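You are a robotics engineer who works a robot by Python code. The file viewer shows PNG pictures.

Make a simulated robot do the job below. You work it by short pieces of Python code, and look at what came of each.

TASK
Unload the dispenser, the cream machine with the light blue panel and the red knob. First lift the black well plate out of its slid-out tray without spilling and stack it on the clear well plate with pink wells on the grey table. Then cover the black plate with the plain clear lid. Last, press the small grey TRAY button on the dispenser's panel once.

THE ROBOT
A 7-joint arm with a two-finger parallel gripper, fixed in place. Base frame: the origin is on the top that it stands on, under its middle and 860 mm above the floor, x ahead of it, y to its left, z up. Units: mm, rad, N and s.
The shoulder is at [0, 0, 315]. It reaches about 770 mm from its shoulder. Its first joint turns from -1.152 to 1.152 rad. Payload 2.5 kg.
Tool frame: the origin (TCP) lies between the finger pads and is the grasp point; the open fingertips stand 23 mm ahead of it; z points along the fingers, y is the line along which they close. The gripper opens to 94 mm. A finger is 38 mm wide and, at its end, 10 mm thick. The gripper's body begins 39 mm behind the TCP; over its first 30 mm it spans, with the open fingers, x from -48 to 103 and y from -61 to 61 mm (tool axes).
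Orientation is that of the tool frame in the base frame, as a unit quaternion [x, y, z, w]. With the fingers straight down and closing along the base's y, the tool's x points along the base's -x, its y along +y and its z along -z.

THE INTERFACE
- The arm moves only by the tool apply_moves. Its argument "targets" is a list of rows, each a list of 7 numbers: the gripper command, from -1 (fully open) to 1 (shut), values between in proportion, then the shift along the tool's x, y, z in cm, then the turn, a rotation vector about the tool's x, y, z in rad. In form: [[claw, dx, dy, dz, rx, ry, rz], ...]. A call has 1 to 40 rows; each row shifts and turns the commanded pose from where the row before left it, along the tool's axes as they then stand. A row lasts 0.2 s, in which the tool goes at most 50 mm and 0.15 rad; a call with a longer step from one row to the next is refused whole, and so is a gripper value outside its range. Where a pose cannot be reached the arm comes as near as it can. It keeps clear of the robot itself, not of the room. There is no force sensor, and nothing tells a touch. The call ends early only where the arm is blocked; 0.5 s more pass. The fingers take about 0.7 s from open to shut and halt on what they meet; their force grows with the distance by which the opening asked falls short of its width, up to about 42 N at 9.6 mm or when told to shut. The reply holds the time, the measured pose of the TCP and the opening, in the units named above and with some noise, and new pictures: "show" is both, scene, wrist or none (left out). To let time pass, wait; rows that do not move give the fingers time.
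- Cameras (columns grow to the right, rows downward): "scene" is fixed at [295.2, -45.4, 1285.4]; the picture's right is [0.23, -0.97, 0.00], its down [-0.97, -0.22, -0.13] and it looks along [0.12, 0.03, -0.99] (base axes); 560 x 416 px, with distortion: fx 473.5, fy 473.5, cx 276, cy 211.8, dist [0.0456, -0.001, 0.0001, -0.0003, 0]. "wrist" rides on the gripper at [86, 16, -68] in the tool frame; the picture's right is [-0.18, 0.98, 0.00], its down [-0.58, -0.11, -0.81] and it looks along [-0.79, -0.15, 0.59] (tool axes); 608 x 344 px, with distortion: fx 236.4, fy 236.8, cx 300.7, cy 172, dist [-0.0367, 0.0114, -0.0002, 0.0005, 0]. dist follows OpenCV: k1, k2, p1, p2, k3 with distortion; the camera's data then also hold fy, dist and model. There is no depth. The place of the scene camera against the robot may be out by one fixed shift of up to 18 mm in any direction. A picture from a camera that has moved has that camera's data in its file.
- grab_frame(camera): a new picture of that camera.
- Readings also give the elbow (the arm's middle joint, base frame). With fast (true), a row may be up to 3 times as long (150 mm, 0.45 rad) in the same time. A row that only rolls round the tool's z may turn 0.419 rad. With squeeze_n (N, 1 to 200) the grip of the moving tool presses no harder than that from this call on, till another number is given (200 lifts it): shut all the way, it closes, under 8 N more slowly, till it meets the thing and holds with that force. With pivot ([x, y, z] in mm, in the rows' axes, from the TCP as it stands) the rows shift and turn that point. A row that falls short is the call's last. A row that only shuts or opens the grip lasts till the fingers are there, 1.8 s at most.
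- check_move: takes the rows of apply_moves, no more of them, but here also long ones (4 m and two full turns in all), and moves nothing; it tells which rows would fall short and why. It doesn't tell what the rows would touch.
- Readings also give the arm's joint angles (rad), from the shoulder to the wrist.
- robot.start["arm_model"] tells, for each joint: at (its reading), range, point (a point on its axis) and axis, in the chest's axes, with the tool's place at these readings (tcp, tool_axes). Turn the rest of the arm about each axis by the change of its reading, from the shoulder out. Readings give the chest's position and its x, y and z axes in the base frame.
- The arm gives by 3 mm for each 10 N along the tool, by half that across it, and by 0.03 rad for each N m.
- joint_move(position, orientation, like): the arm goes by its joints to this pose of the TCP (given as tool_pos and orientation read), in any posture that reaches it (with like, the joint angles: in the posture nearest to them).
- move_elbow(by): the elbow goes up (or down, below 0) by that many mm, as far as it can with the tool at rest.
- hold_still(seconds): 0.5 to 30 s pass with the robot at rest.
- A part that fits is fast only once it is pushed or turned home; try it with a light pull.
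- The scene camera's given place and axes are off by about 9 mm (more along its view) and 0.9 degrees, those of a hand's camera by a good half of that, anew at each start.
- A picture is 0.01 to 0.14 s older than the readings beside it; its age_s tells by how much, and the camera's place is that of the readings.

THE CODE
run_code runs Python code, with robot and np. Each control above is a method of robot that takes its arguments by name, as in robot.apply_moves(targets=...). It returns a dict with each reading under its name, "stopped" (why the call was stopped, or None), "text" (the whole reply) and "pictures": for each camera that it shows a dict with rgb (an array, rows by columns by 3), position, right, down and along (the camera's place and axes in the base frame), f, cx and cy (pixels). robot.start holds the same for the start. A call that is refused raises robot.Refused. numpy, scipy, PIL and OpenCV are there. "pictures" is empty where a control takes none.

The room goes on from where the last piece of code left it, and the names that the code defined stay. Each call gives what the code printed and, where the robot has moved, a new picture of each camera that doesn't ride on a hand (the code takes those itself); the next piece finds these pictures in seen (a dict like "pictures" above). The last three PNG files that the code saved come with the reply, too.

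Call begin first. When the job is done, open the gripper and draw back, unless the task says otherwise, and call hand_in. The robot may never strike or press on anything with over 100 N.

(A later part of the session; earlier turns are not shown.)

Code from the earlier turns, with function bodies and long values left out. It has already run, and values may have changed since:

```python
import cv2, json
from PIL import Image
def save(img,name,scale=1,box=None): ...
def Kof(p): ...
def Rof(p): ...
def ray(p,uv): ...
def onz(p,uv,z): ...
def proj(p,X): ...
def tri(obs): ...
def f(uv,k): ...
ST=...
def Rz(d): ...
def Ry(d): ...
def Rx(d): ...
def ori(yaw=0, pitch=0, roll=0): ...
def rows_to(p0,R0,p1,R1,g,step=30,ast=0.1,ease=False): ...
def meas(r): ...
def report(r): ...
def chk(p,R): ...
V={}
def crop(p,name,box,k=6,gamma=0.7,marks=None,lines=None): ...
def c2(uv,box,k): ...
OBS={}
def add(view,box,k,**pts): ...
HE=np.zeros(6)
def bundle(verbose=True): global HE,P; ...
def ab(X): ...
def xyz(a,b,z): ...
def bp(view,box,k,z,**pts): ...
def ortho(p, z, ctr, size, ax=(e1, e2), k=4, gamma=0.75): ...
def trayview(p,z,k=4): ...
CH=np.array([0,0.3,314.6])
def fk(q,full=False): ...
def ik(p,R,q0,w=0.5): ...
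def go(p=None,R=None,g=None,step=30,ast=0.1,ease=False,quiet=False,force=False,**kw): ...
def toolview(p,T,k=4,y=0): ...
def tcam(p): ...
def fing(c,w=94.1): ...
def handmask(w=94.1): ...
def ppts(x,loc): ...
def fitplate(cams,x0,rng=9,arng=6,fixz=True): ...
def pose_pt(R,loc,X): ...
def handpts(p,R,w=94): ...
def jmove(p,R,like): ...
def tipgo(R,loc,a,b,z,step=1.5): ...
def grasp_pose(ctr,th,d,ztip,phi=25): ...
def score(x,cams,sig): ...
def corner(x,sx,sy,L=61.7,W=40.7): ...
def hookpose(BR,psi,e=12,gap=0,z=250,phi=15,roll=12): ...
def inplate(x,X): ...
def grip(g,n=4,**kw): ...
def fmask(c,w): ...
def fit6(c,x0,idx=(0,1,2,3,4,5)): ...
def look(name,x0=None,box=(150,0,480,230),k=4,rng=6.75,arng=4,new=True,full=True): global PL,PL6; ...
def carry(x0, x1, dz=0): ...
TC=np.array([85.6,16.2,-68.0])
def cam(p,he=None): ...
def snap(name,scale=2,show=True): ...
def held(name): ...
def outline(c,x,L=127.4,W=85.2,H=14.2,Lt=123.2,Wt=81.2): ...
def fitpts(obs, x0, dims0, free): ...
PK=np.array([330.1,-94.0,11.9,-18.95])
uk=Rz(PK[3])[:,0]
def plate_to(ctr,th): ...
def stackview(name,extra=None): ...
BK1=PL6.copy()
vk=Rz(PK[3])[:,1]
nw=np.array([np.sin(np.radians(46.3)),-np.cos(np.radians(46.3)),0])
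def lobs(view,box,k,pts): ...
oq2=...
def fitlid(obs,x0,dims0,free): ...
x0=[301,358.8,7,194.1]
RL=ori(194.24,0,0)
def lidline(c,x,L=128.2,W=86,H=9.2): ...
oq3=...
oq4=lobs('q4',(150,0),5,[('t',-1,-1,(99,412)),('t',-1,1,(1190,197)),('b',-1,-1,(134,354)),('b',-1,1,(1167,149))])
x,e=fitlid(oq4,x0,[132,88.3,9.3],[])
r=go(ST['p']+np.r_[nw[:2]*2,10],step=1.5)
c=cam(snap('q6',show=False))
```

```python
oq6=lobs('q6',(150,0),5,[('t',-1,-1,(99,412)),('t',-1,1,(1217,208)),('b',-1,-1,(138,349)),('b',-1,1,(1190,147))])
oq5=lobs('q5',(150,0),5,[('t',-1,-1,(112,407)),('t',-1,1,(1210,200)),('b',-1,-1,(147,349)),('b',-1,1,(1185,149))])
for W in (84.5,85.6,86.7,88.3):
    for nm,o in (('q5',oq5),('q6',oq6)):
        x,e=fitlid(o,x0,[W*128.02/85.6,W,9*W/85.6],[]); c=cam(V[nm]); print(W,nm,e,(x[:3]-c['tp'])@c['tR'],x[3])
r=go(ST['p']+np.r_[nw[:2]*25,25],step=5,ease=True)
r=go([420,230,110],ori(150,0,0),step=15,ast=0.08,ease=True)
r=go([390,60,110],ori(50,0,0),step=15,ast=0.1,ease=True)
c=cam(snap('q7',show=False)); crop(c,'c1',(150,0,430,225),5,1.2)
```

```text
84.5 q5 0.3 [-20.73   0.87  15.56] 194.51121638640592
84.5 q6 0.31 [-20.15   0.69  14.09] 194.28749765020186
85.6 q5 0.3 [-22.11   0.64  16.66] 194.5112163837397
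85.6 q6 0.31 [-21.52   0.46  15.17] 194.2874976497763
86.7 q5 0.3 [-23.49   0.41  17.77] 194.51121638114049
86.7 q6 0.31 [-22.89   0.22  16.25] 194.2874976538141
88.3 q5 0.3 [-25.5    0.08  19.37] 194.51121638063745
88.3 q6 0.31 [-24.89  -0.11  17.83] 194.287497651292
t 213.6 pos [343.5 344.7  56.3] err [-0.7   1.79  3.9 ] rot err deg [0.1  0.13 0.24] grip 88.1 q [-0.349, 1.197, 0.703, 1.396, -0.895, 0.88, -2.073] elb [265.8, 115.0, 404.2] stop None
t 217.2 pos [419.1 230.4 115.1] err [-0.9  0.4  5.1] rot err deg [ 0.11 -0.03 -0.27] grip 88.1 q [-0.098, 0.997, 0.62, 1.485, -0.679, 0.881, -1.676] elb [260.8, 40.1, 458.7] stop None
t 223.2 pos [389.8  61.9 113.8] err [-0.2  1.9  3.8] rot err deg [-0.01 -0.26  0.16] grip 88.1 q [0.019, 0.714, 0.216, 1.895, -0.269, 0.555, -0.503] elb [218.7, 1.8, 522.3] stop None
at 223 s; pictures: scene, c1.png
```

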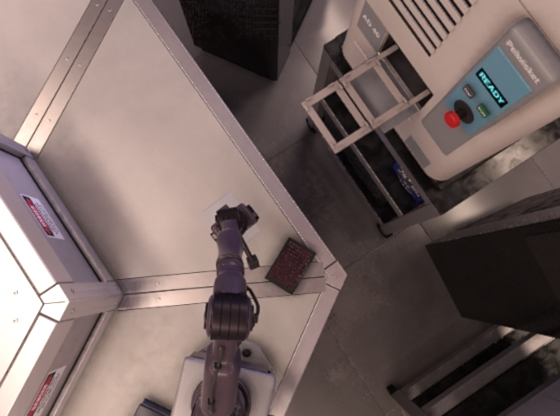

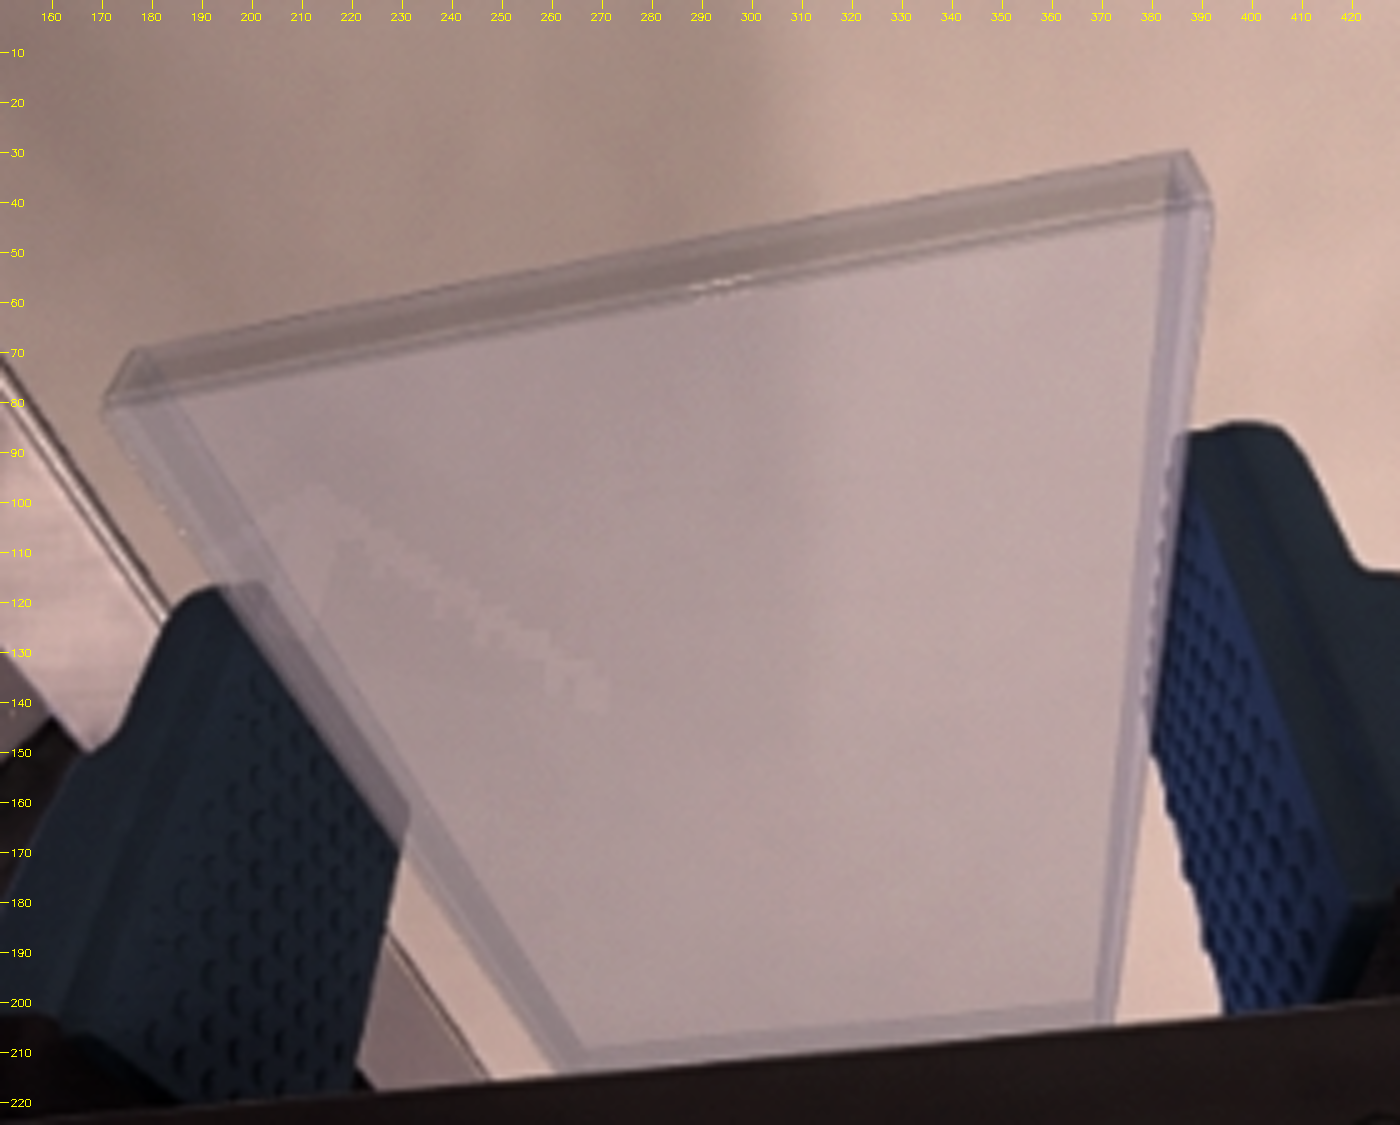

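```python
LIN_=np.array([-22.3,0.1,15.5])
def lid_to(ctr,th):
    R=ori(th,0,0); return np.array(ctr,float)-R@LIN_,R
p,R=lid_to([330.2,-94.1,75],-18.95); r=go(p,R,step=14,ast=0.1,ease=True)
p,R=lid_to([330.2,-94.1,38],-18.95); r=go(p,R,step=5,ease=True)
c=look('r1',x0=BK1[:4],rng=0,arng=0)
print('plate in tool yaw',PL6[3]-np.degrees(np.arctan2(*(-c['tR'][:,0])[1::-1])))
crop(c,'c1',(150,0,430,225),5,1.0)
```

```text
t 227.7 pos [308.6 -83.8  93.7] err [-0.48  3.15  3.2 ] rot err deg [ 0.34 -0.06  0.06] grip 88.1 q [0.241, 0.637, -0.035, 2.185, 0.082, 0.323, -0.016] elb [196.7, -45.8, 538.3] stop None
t 230.4 pos [309.  -87.   56.1] err [-0.08 -0.05  2.6 ] rot err deg [ 0.34 -0.06  0.06] grip 88.1 q [0.255, 0.759, -0.021, 2.157, 0.086, 0.229, -0.024] elb [219.2, -60.4, 512.3] stop None
plate [329.83 -93.92  25.92 -19.1 ] score 836 ab [299.05 167.86  25.92] delta -63.90015306150197
  6dof [330.22 -94.18  25.46 -19.12  -0.07  -0.09] 842  in tool [-22.5    0.22  29.99]
plate in tool yaw -0.2569571986022936
at 230 s; pictures: scene, r1.png, c1.png
```

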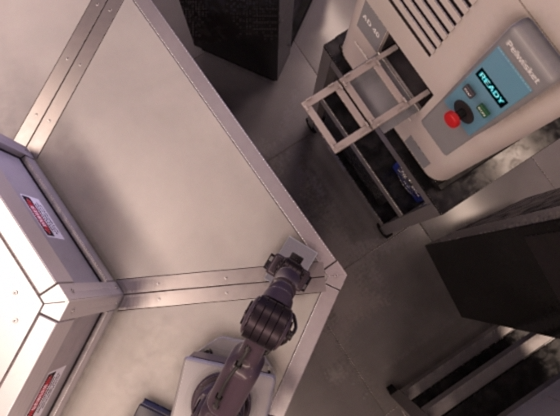

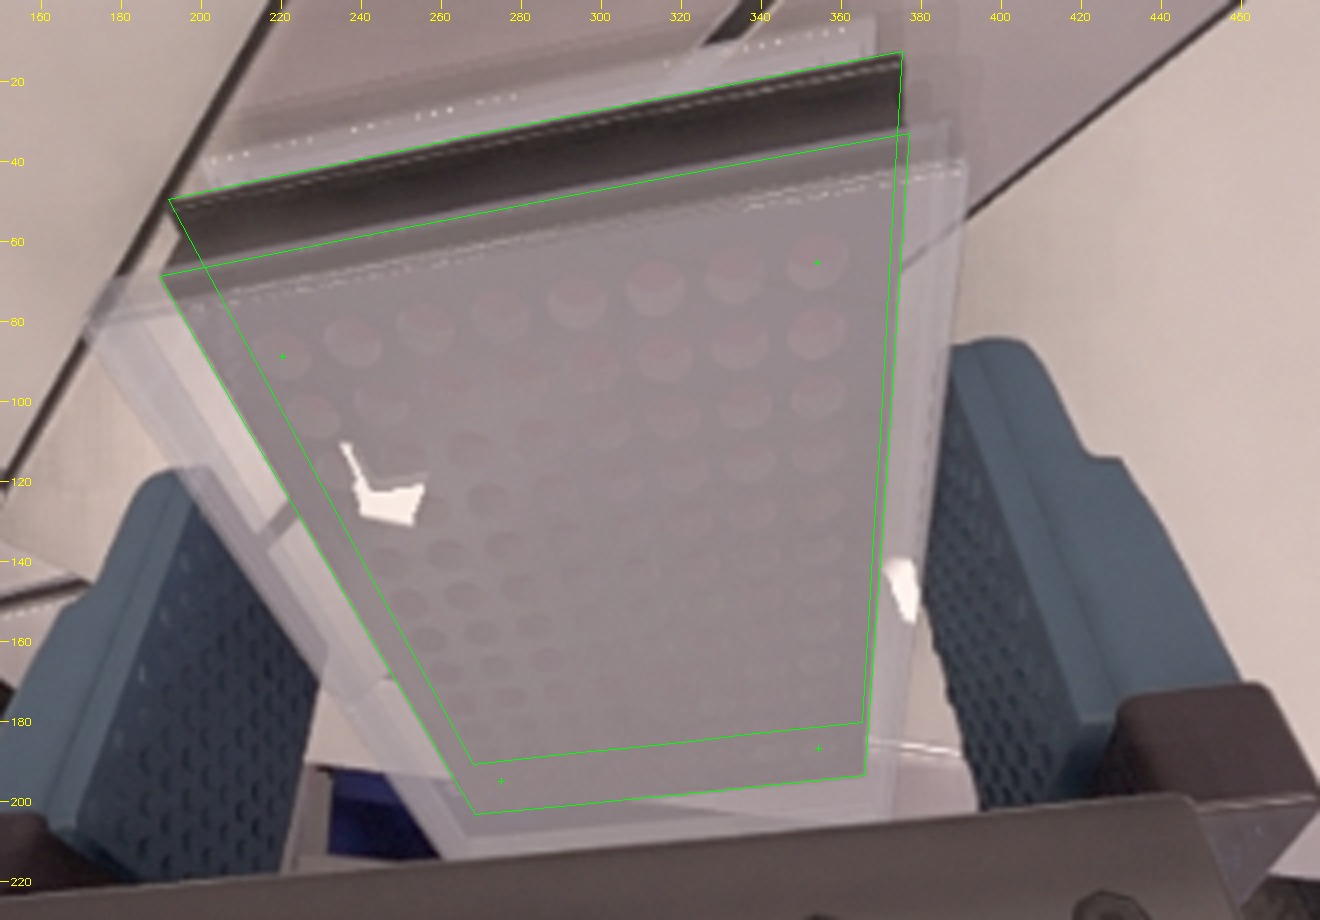

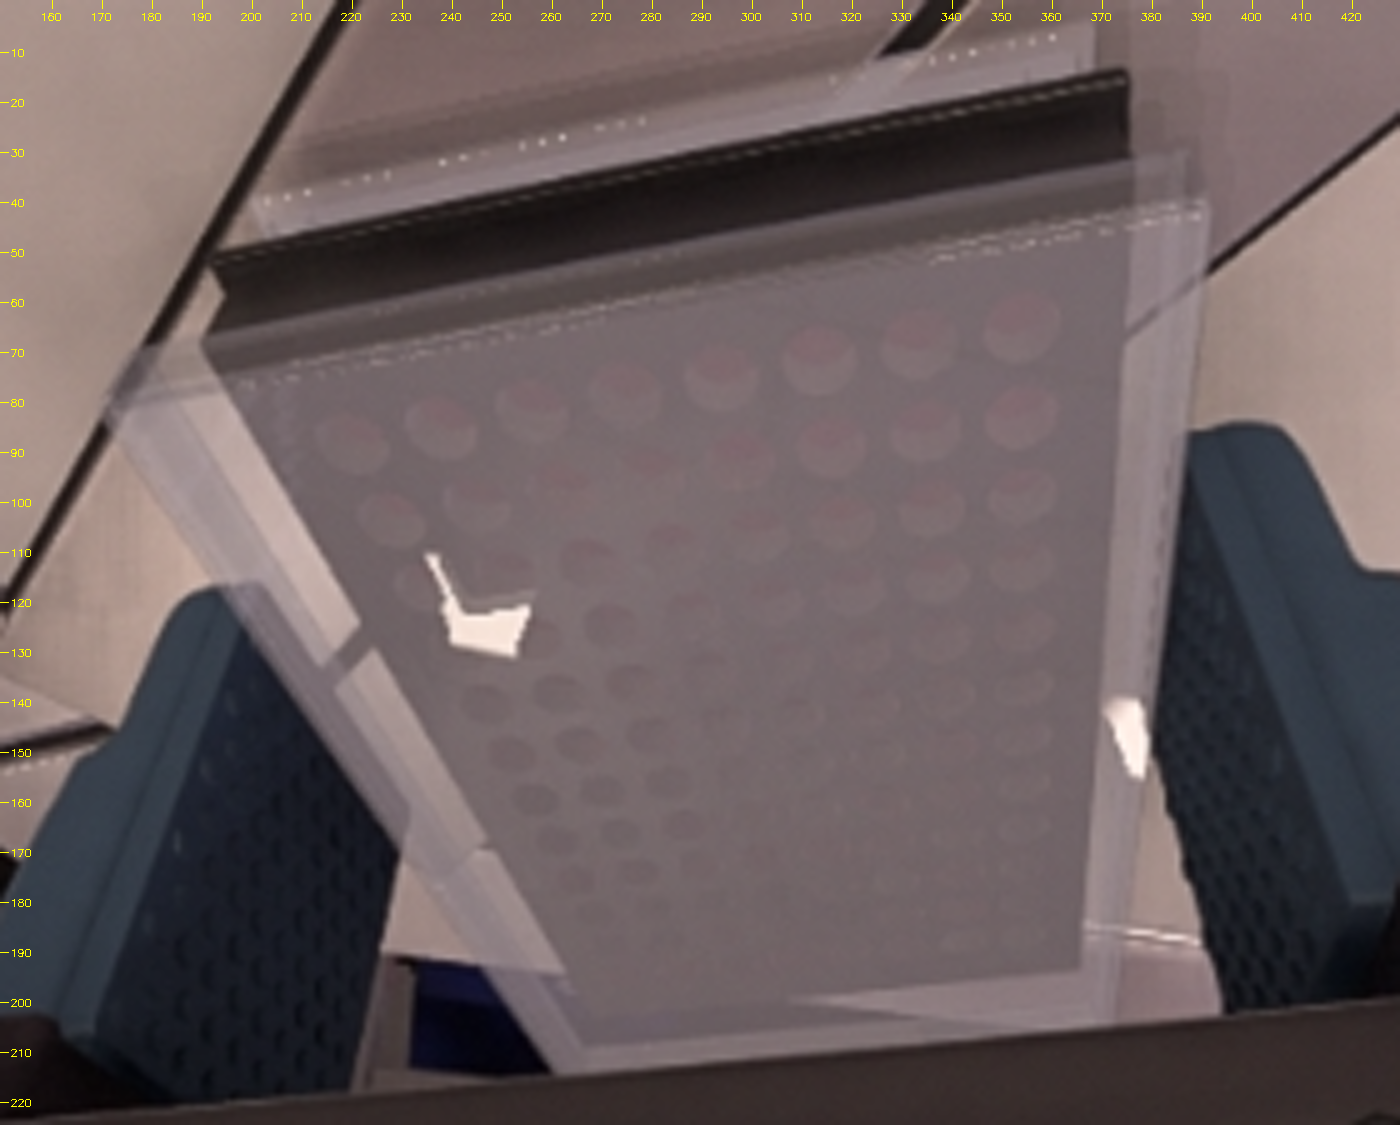

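```python
def track(name,x0):
    snap(name,show=False); c=cam(V[name]); c['mask']=fmask(c,V[name]['w'])
    x,sc=fit6(c,x0,idx=(0,1,2,3)); return (x[:3]-c['tp'])@c['tR'],x,c
prev=None;stuck=0
for z in np.arange(35,21.9,-1.5):
    p,R=lid_to([330.2,-94.1,z],-19.15); r=go(p,R,step=0.8,quiet=True)
    it,x,c=track('s_%g'%z,BK1[:4]); zf=fk(r['joint angles'])[0][2]
    print(z,'read',r['tool_pos'],'fk z',round(zf,2),'plate in tool',it,x[:4])
    stuck=stuck+1 if (prev is not None and prev-zf<0.5) else 0
    prev=zf
    if stuck>=2: break
crop(c,'c1',(150,0,430,225),5,1.0)
```

```text
35.0 read [308.9, -86.3, 53.1] fk z 52.89 plate in tool [-22.21   0.26  26.78] [330.19 -93.82  25.25 -19.13]
33.5 read [307.7, -85.7, 50.6] fk z 51.47 plate in tool [-22.94   0.24  25.96] [330.4  -93.31  24.48 -19.21]
32.0 read [308.2, -85.1, 50.3] fk z 50.05 plate in tool [-22.21   0.32  23.5 ] [329.5  -93.62  25.85 -19.06]
30.5 read [308.3, -85.8, 49.1] fk z 48.53 plate in tool [-22.84   0.26  22.99] [330.24 -93.83  24.94 -19.26]
29.0 read [309.4, -86.0, 47.7] fk z 46.64 plate in tool [-21.54   0.49  19.83] [329.25 -92.95  26.74 -19.49]
27.5 read [308.2, -87.2, 47.1] fk z 45.54 plate in tool [-20.85   0.66  18.2 ] [328.45 -93.38  28.58 -19.39]
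26.0 read [308.5, -86.6, 44.8] fk z 44.03 plate in tool [-21.56   0.69  17.54] [329.13 -93.31  25.81 -19.1 ]
24.5 read [308.5, -86.3, 44.6] fk z 43.4 plate in tool [-21.88   0.21  17.64] [329.   -93.61  26.43 -19.18]
23.0 read [308.6, -86.3, 44.5] fk z 43.4 plate in tool [-21.83   0.23  17.56] [329.08 -93.56  26.36 -19.29]
at 236 s; pictures: scene, c1.png
```

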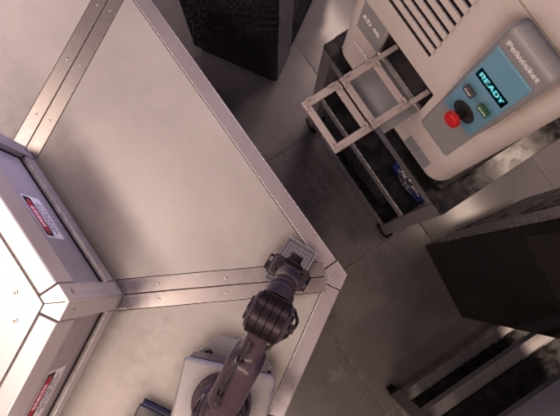

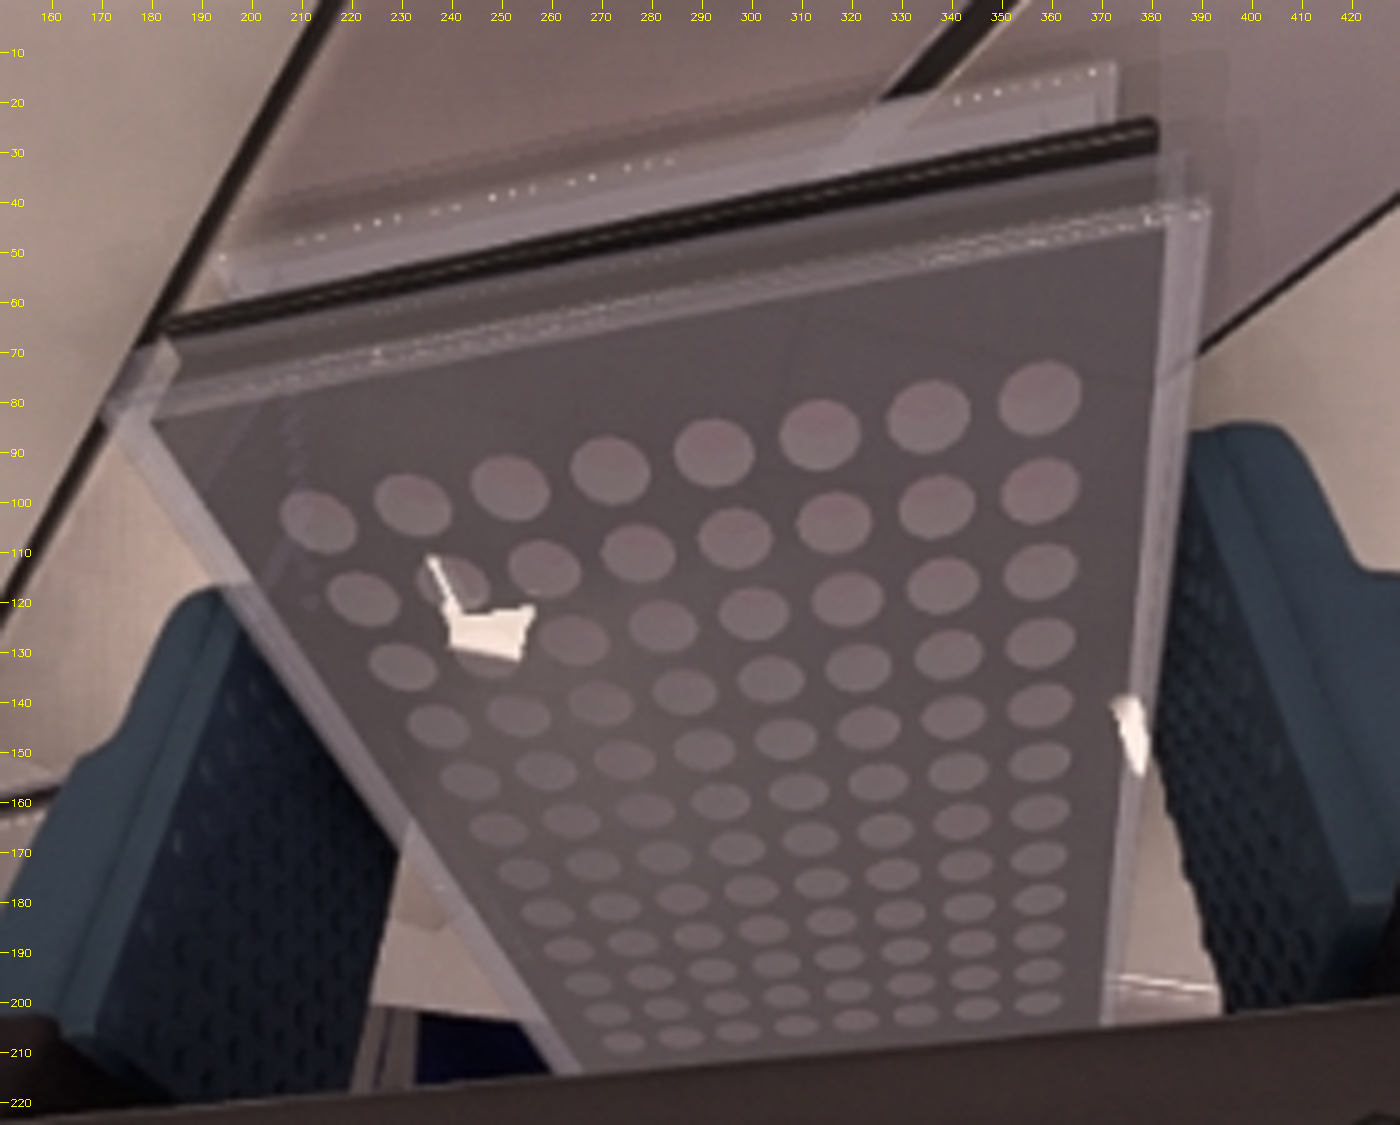

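```python
p,R=lid_to([330.2,-94.1,21.8],-19.15); r=go(p,R,step=0.8); print(fk(r['joint angles'])[0])
p,R=lid_to([330.2,-94.1,25.0],-19.15); r=go(p,R,step=0.8)
r=grip(-1,n=5,squeeze_n=5)
r=go(ST['p']+[0,0,20],step=3)
r=go(ST['p']+[0,0,20]-25*uk,step=8)
c=look('t1',x0=BK1[:4],rng=0,arng=0); crop(c,'c1',(170,0,420,225),5,1.0)
r=go(ST['p']+[0,0,15],step=8)
r=go(np.r_[(PK[:3]-50*vk)[:2],80],ori(PK[3]+90,0,0),ast=0.14)
c=look('t2',x0=BK1[:4],rng=0,arng=0); crop(c,'c2',(170,20,420,205),5,1.0)
crop(cam(V['t1']),'c1',(170,0,420,225),5,1.0)
```

```text
t 236.9 pos [308.6 -86.3  44.4] err [-0.5   0.58  7.1 ] rot err deg [ 0.11 -0.02 -0.19] grip 88.1 q [0.251, 0.803, -0.023, 2.142, 0.091, 0.197, -0.017] elb [226.4, -57.4, 505.1] stop None
[308.7  -85.65  43.39]
t 238.2 pos [308.2 -86.6  44.7] err [-0.9   0.28  4.2 ] rot err deg [ 0.13  0.09 -0.19] grip 88.1 q [0.255, 0.801, -0.021, 2.143, 0.091, 0.197, -0.019] elb [224.9, -60.7, 502.7] stop None
t 239.5 pos [308.1 -85.9  43.1] err [-1.    0.98  2.6 ] rot err deg [ 0.13  0.09 -0.19] grip 94.2 q [0.255, 0.806, -0.021, 2.142, 0.091, 0.194, -0.021] elb [226.6, -59.0, 502.4] stop None
t 241.2 pos [307.9 -85.3  62.3] err [-1.2   1.58  1.8 ] rot err deg [ 0.13  0.09 -0.19] grip 94.2 q [0.246, 0.737, -0.028, 2.166, 0.089, 0.239, -0.016] elb [216.5, -55.3, 518.5] stop None
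t 242.7 pos [285.1 -76.8  82.6] err [-0.36  1.96  2.1 ] rot err deg [ 0.13  0.09 -0.19] grip 94.2 q [0.237, 0.639, -0.03, 2.276, 0.089, 0.229, -0.01] elb [195.0, -49.9, 540.0] stop None
plate [329.47 -94.11  25.92 -19.13] score 2378 ab [298.94 167.47  25.92] delta -63.93388353921837
  6dof [329.67 -94.21  25.72 -19.17  -0.12  -0.06] 2380  in tool [-47.37  -0.77  56.22]
t 243.4 pos [283.9 -77.   98.5] err [-1.56  1.76  3.  ] rot err deg [ 0.19 -0.26 -0.19] grip 94.2 q [0.232, 0.583, -0.037, 2.288, 0.087, 0.271, -0.009] elb [184.4, -45.5, 551.4] stop None
t 246.2 pos [ 313.6 -140.    82.5] err [-0.26  1.29  2.5 ] rot err deg [0.35 0.11 0.15] grip 94.2 q [0.698, 0.735, 0.314, 2.086, -0.543, 0.405, -1.199] elb [172.4, -135.4, 517.8] stop None
plate [329.09 -92.35  25.92 -18.98] score 1245 ab [297.42 168.44  25.92] delta -63.78476498709314
  6dof [329.09 -92.36  25.94 -19.04  -0.05   0.16] 1255  in tool [-50.86   0.89  55.66]
at 246 s; pictures: scene, t2.png, c2.png, c1.png
```

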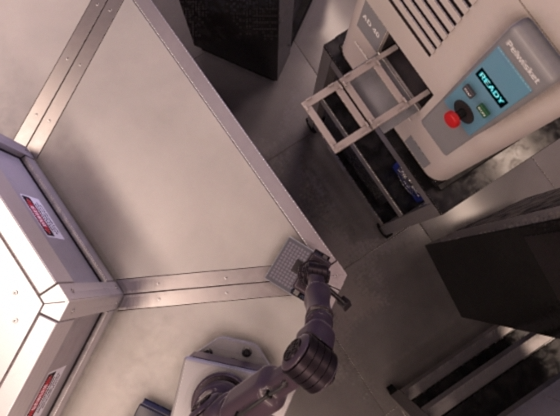

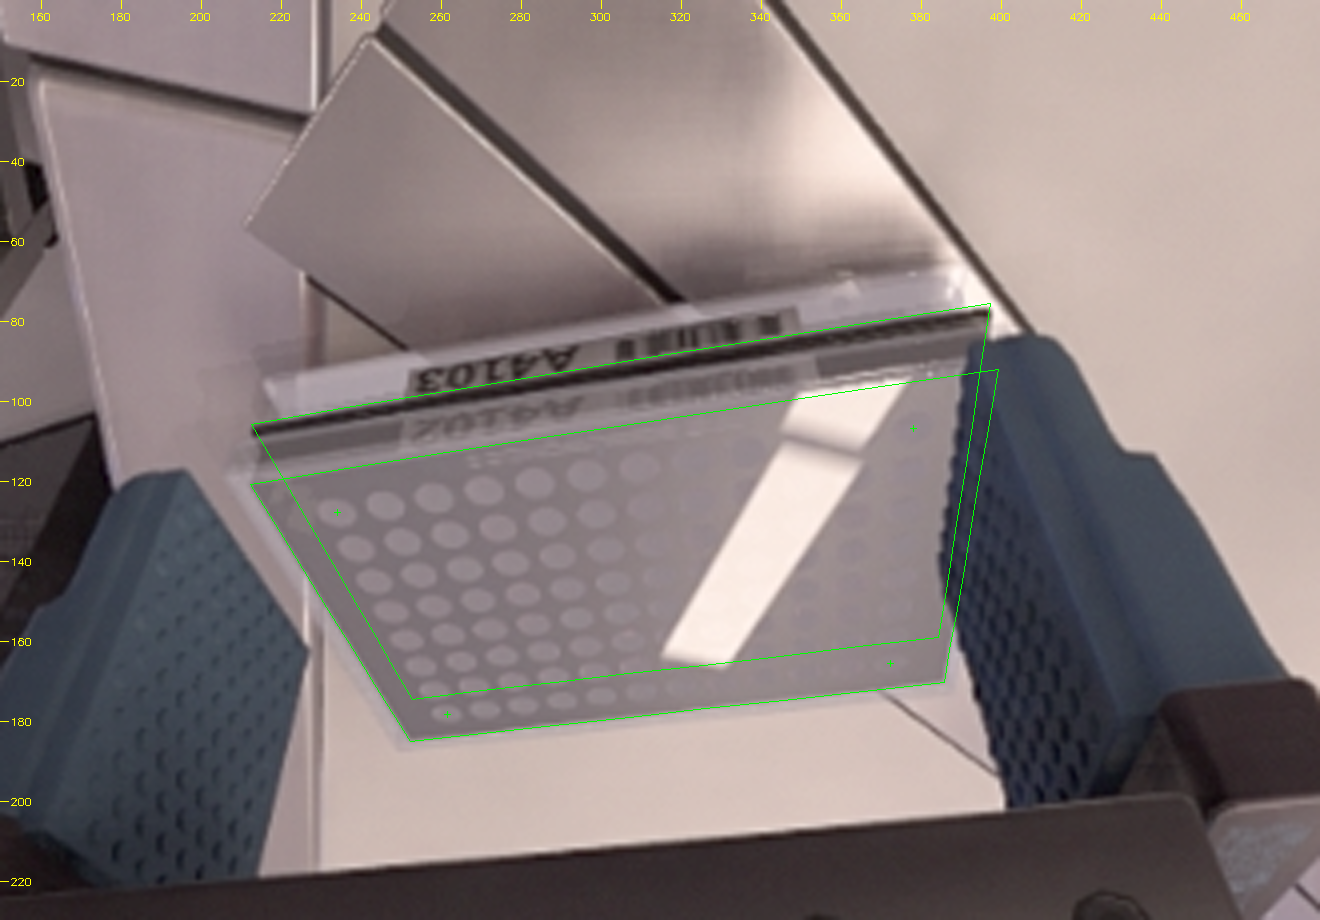

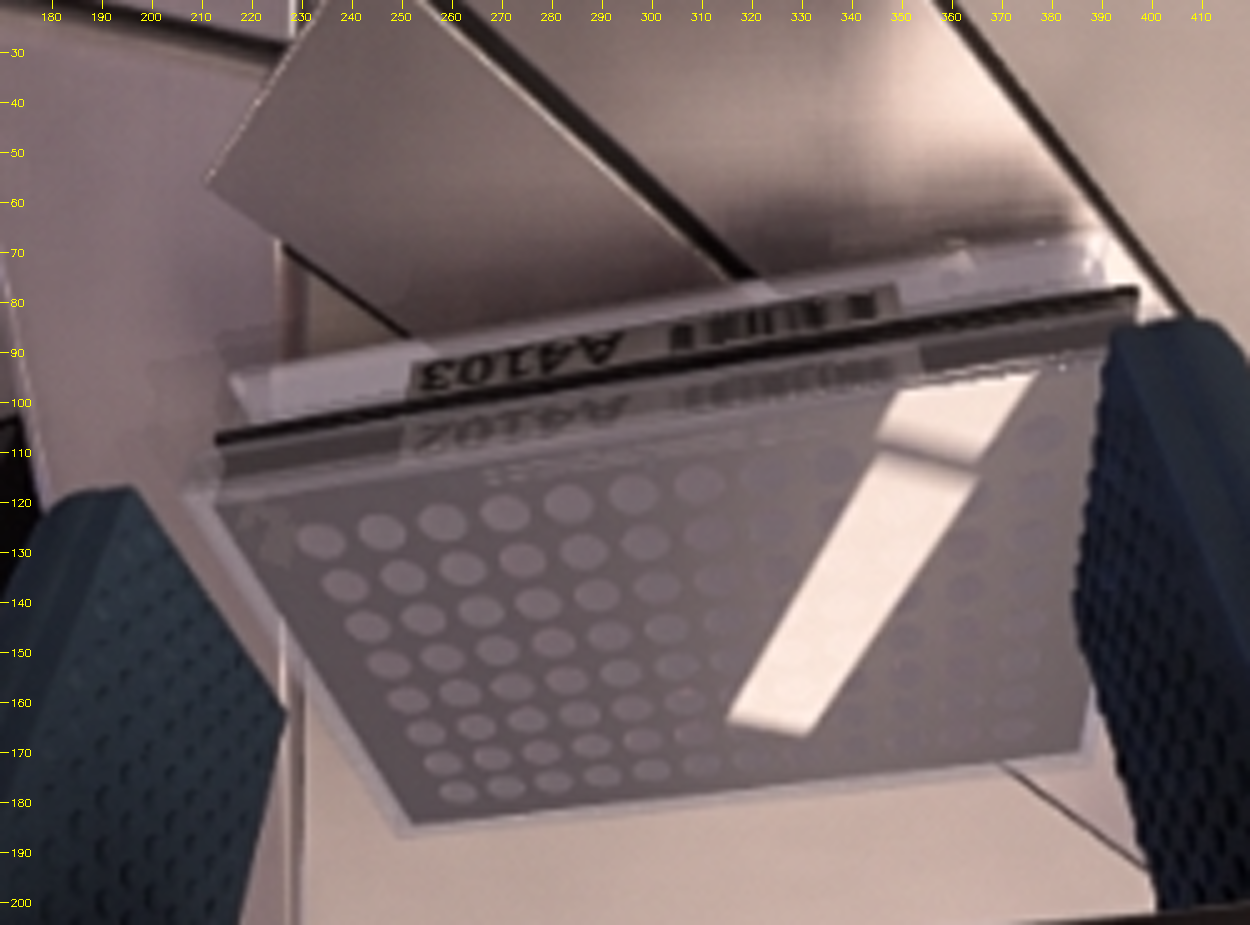

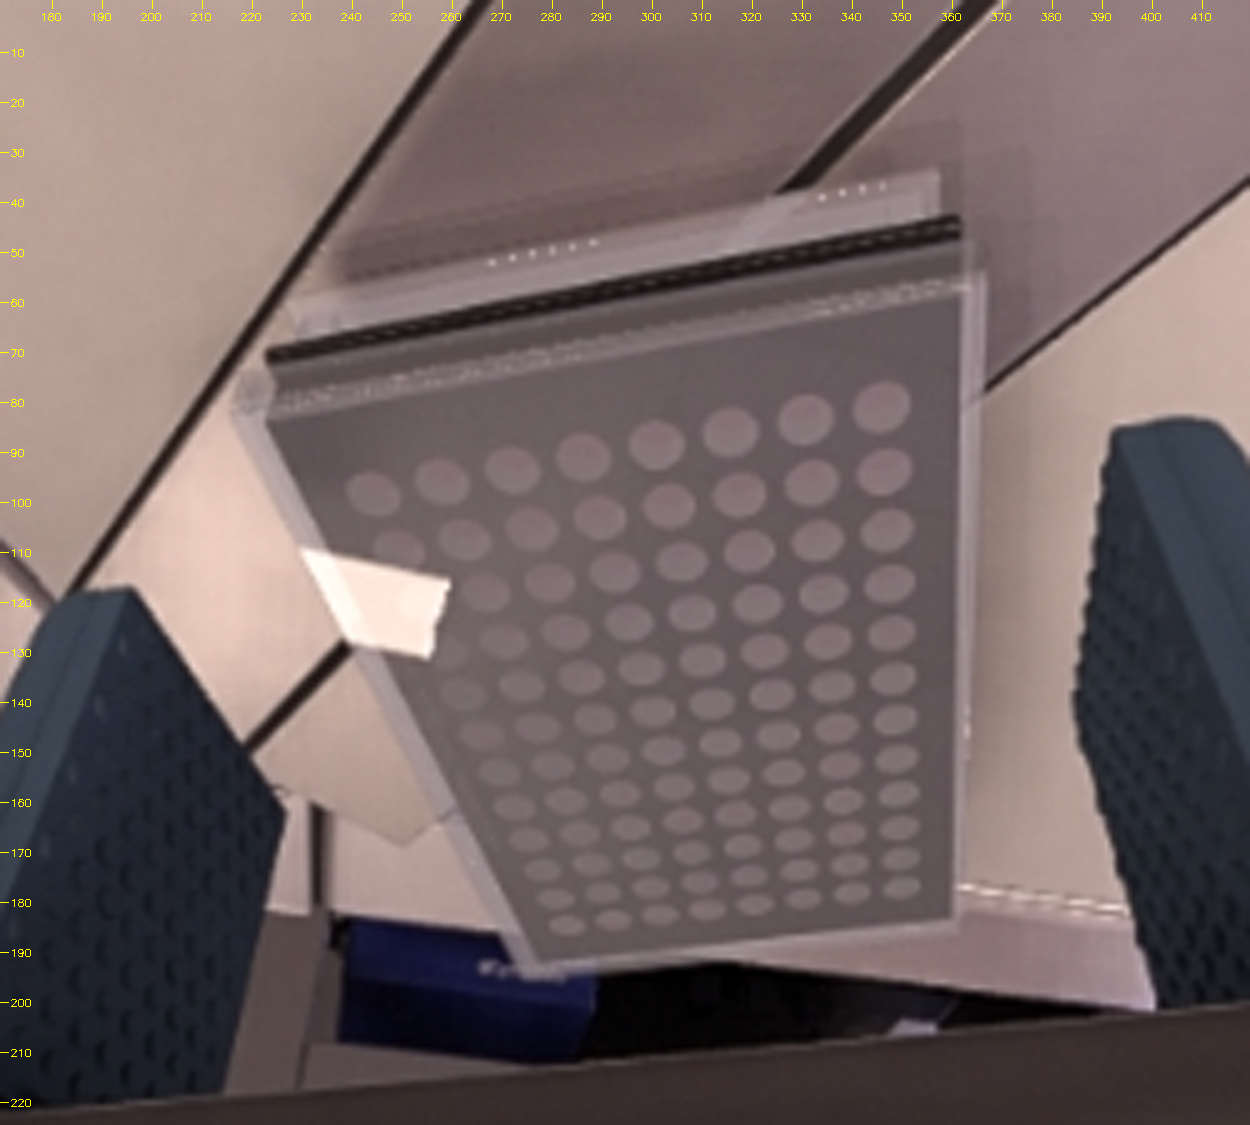

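```python
r=go(ST['p']+[0,0,80])
r=go([380,-150,380],ori(-20,30,0),ast=0.14)
r=grip(1,n=2,squeeze_n=20)
RP=ori(-33,94,0); TIP=[0,0,23]
def tip_at(a,b=264,z=433): return pose_pt(RP,TIP,xyz(a,b,z))
q=[0.5,0.6,0,1.3,0,-0.6,0]
for a in (570,640,690,720,734,737):
    q,e=ik(tip_at(a),RP,q,0.2); print(a,q,round(e,2),np.linalg.norm(tip_at(a)-171*RP[:,2]-CH))
    if a==570: q570=q.copy()
pj=tip_at(520,264,450); qj,e=ik(pj,RP,q570,0.2); print(pj,qj,e)
```

```text
t 247.2 pos [ 312.6 -140.6  163.2] err [-1.26  0.69  3.2 ] rot err deg [ 0.44  0.17 -0.01] grip 94.2 q [0.84, 0.511, 0.482, 2.107, -0.396, 0.616, -1.321] elb [125.2, -118.9, 562.4] stop None
t 250.0 pos [ 378.5 -150.   382.7] err [-1.5  0.   2.7] rot err deg [ 0.09 -0.15 -0.  ] grip 94.2 q [0.829, 0.019, 0.45, 1.929, 0.017, 0.672, -0.042] elb [28.6, -12.4, 616.5] stop None
t 255.0 pos [ 379.  -151.2  382.1] err [-1.  -1.2  2.1] rot err deg [ 0.14 -0.04 -0.11] grip 0.0 q [0.829, 0.019, 0.45, 1.93, 0.017, 0.67, -0.042] elb [30.2, -13.2, 613.6] stop None
570 [ 0.23  0.53 -0.04  1.62  0.49 -0.71 -0.39] 0.0 453.7416529795992
640 [ 0.3   0.73 -0.05  1.28  0.47 -0.55 -0.4 ] 0.0 513.9351516994852
690 [ 0.33  0.91 -0.08  0.95  0.53 -0.4  -0.45] 0.0 558.3322927107093
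720 [ 0.34  1.06 -0.15  0.66  0.71 -0.26 -0.58] 0.0 585.4044024794584
734 [ 0.37  1.19 -0.17  0.42  1.1  -0.18 -0.95] 0.0 598.1336681236683
737 [ 0.39  1.23 -0.09  0.33  1.3  -0.17 -1.22] 0.0 600.8687223337123
[ 534.49 -170.46  448.4 ] [ 0.18  0.38 -0.02  1.79  0.57 -0.76 -0.45] 6.68825962995368e-05
at 255 s; pictures: scene
```

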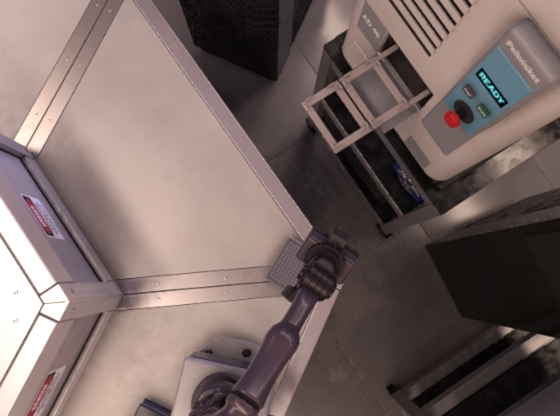

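```python
RP=ori(-31.5,95,0)
pj=tip_at(500,264,450); qj,e=ik(pj,RP,qj,0.2)
r=jmove(pj,RP,qj)
r=go(tip_at(620,290,440)); snap('u0',show=False)
r=go(tip_at(665,275,435),step=15); snap('u1',show=False)
r=go(tip_at(695,264,433),step=8); snap('u2',show=False)
for i,v in enumerate(['u0','u1','u2']):
    c=cam(V[v]); crop(c,'c%d'%(i+1),(170,0,440,220),4,0.9,marks=proj(c,[P['btn'],P['run'],P['knob'],P['blBL'],P['blBR']]))
```

```text
t 257.4 pos [ 520.8 -158.1  448.4] err [ 0.69 -1.31  0.4 ] rot err deg [ 0.17  0.07 -0.11] grip 0.0 q [0.168, 0.332, -0.014, 1.874, 0.527, -0.798, -0.414] elb [123.1, -22.5, 592.2] stop None
t 258.8 pos [ 625.1 -223.5  437. ] err [ 1.99  0.12 -1.  ] rot err deg [0.16 0.07 0.05] grip 0.0 q [0.243, 0.7, -0.052, 1.312, 0.508, -0.578, -0.422] elb [207.2, -53.4, 528.0] stop None
t 260.0 pos [ 643.1 -265.8  434.9] err [-1.08  0.32  1.9 ] rot err deg [ 0.27  0.12 -0.05] grip 0.0 q [0.314, 0.822, -0.052, 1.107, 0.452, -0.478, -0.382] elb [227.2, -73.4, 500.3] stop None
t 261.4 pos [ 657.1 -295.1  429.4] err [-0.41  0.06 -1.6 ] rot err deg [ 0.27  0.12 -0.05] grip 0.0 q [0.36, 0.932, -0.056, 0.918, 0.435, -0.389, -0.372] elb [239.6, -94.8, 473.1] stop None
at 261 s; pictures: scene, c1.png, c2.png, c3.png
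```

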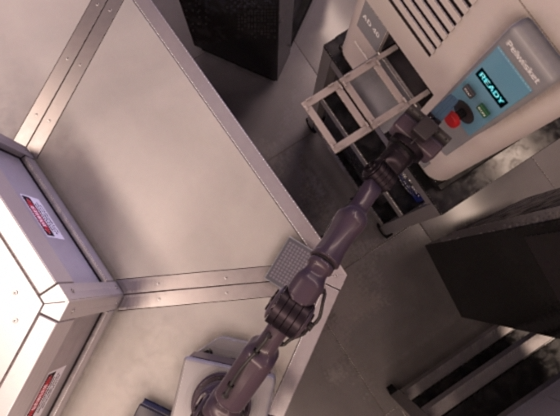

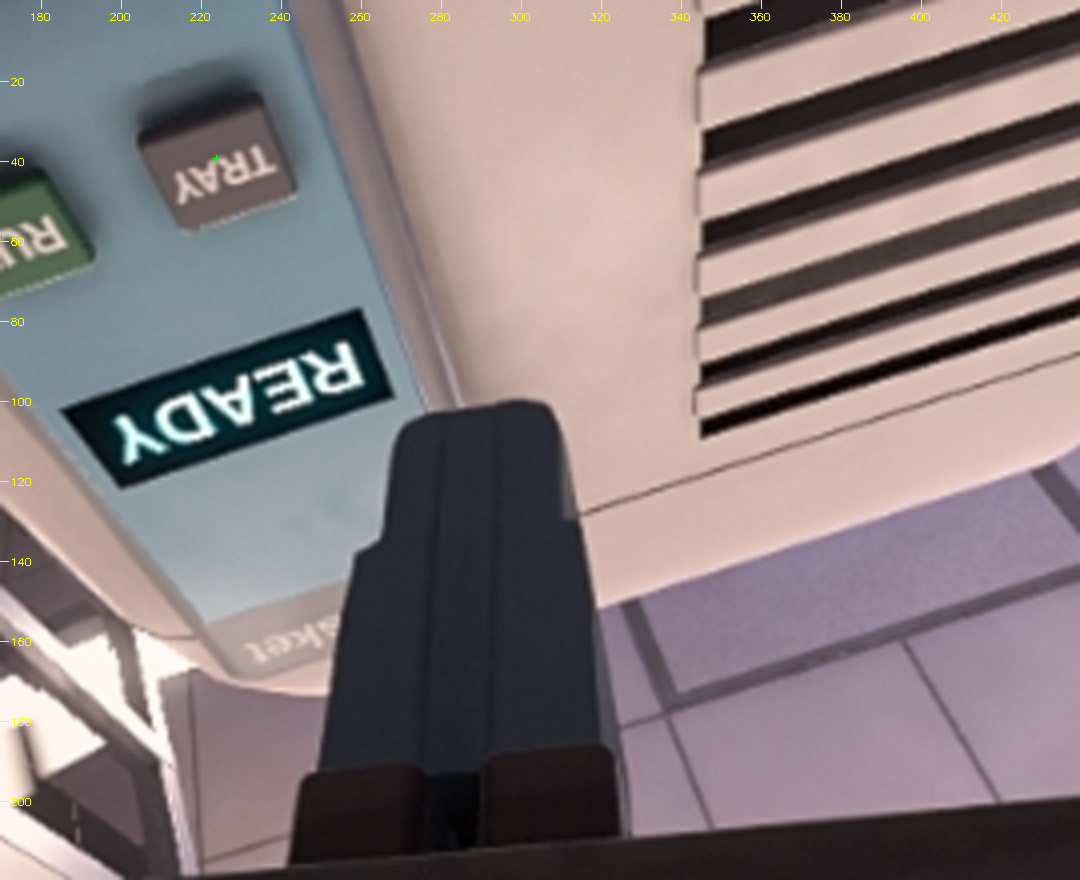

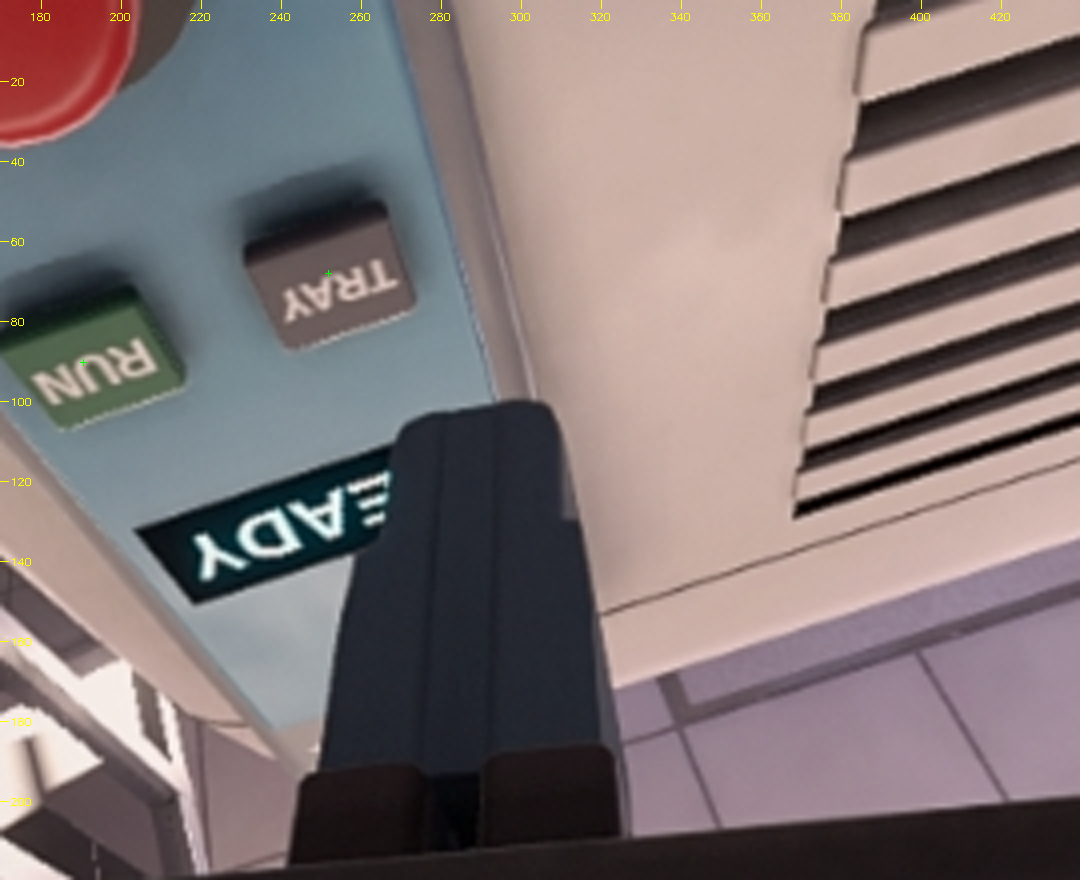

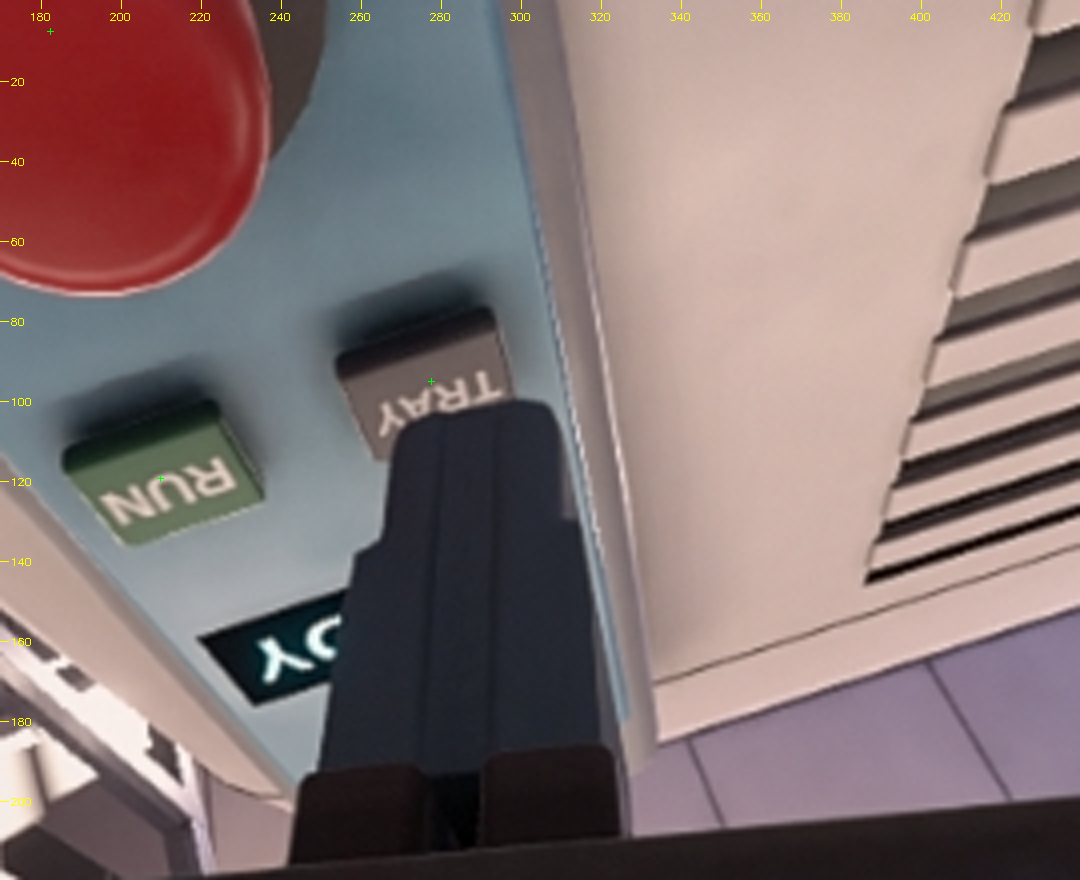

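```python
add('u0',(170,0),4,btn=(225,174),dBL=(361,308),dTL=(395,397),dBR=(61,411),dTR=(121,489))
add('u1',(170,0),4,btn=(339,290),run=(93,372),dBR=(134,529),dTR=(194,604))
add('u2',(170,0),4,btn=(440,402),run=(168,493),dBR=(197,637),dTR=(255,705))
for n in ['btn','run','dBR','dTR']:
    X,e=tri([(cam(V[v]),uv) for v,uv in OBS[n].items()]); print(n,ab(X),e)
    us=[(cam(V[v]),uv) for v,uv in OBS[n].items() if v[0]=='u']; print('   u only',ab(tri(us)[0]))
HEs=HE.copy(); cs=bundle(False); print([ (n,ab(P[n])) for n in ['btn','run','dBR','dTR','knob']]); 
c=cs['u2']; print('btn in tool',(P['btn']-c['position'])@c['tR']+TC+HE[:3],'tip',ab(c['tp']+c['tR']@TIP))
```

```text
btn [726.62 260.35 434.82] [array([0.8, 0.7]), array([-0.5,  0.2]), array([-0.1, -0. ]), array([-1.3, -0.4]), array([-1.4, -0.1]), array([-0.9, -0.6])]
   u only [727.   261.01 435.57]
run [726.7  216.13 434.61] [array([-0.5,  0.3]), array([0.2, 0.1]), array([0.5, 0.6]), array([-1.4,  0.2]), array([-0.8, -0.8])]
   u only [724.26 217.57 433.32]
dBR [733.68 201.01 475.97] [array([-1.2,  0. ]), array([-0.4, -0.5]), array([-0.8, -0.2]), array([-0.7,  0.6]), array([-0.2, -0. ])]
   u only [734.79 201.   476.98]
dTR [734.28 200.85 503.15] [array([-1.3,  0.4]), array([-0.3, -0.7]), array([-0.5, -0. ]), array([-0.6,  0.4]), array([-0.4,  0. ])]
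   u only [734.63 201.15 503.56]
HE [ 0.53  2.15 -1.72] [0.34 0.23 0.02] sd [0.69 0.42 0.89] [0.1  0.08 0.12] rms 0.6107183135063116
[('btn', array([726.89, 260.41, 435.04])), ('run', array([726.94, 215.88, 434.95])), ('dBR', array([733.98, 200.54, 476.18])), ('dTR', array([734.52, 200.43, 503.51])), ('knob', array([708.73, 238.77, 370.75]))]
btn in tool [ -0.69 -10.66  52.92] tip [695.3  263.66 432.03]
at 261 s; pictures: none, as the robot has not moved
```

```python
r=go(tip_at(716,264,435),step=4); c=cam(snap('v0',show=False)); print('tip',ab(c['tp']+c['tR']@TIP))
r=go(tip_at(730.5,264,435),step=1.5); c=cam(snap('v1',show=False)); print('tip',ab(c['tp']+c['tR']@TIP),ab(meas(r)[0]+meas(r)[1]@TIP))
r=go(tip_at(700,264,435),step=5); snap('v2',show=False)
r=go(tip_at(620,280,440),step=15); snap('v3',show=False)
Image.fromarray(np.hstack([cv2.resize(V[v]['rgb'][20:220,170:380],None,fx=2,fy=2,interpolation=cv2.INTER_CUBIC) for v in('v0','v1','v2')])).save('c1.png')
save(V['v3']['rgb'][::-1,::-1],'c2.png',2)
```

```text
t 263.0 pos [ 672.5 -308.3  432.3] err [ 0.19  1.76 -0.7 ] rot err deg [0.21 0.23 0.05] grip 0.0 q [0.36, 1.031, -0.099, 0.723, 0.527, -0.291, -0.431] elb [252.6, -98.6, 447.8] stop None
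tip [715.38 264.74 434.59]
t 265.2 pos [ 681.9 -319.2  433.7] err [-0.63  1.15  0.7 ] rot err deg [ 0.4   0.25 -0.28] grip 0.0 q [0.349, 1.133, -0.206, 0.532, 0.74, -0.192, -0.55] elb [267.5, -104.9, 419.6] stop None
tip [729.62 264.29 434.81] [729.29 264.25 435.53]
t 267.0 pos [ 661.9 -297.7  434. ] err [0.87 1.   1.  ] rot err deg [0.24 0.05 0.13] grip 0.0 q [0.353, 0.949, -0.072, 0.874, 0.461, -0.361, -0.386] elb [242.4, -92.1, 467.8] stop None
t 268.6 pos [ 616.4 -230.4  439.7] err [0.38 0.26 1.7 ] rot err deg [ 0.09  0.09 -0.03] grip 0.0 q [0.25, 0.684, -0.066, 1.337, 0.475, -0.576, -0.384] elb [203.3, -55.2, 530.9] stop None
at 269 s; pictures: scene, c1.png, c2.png
```

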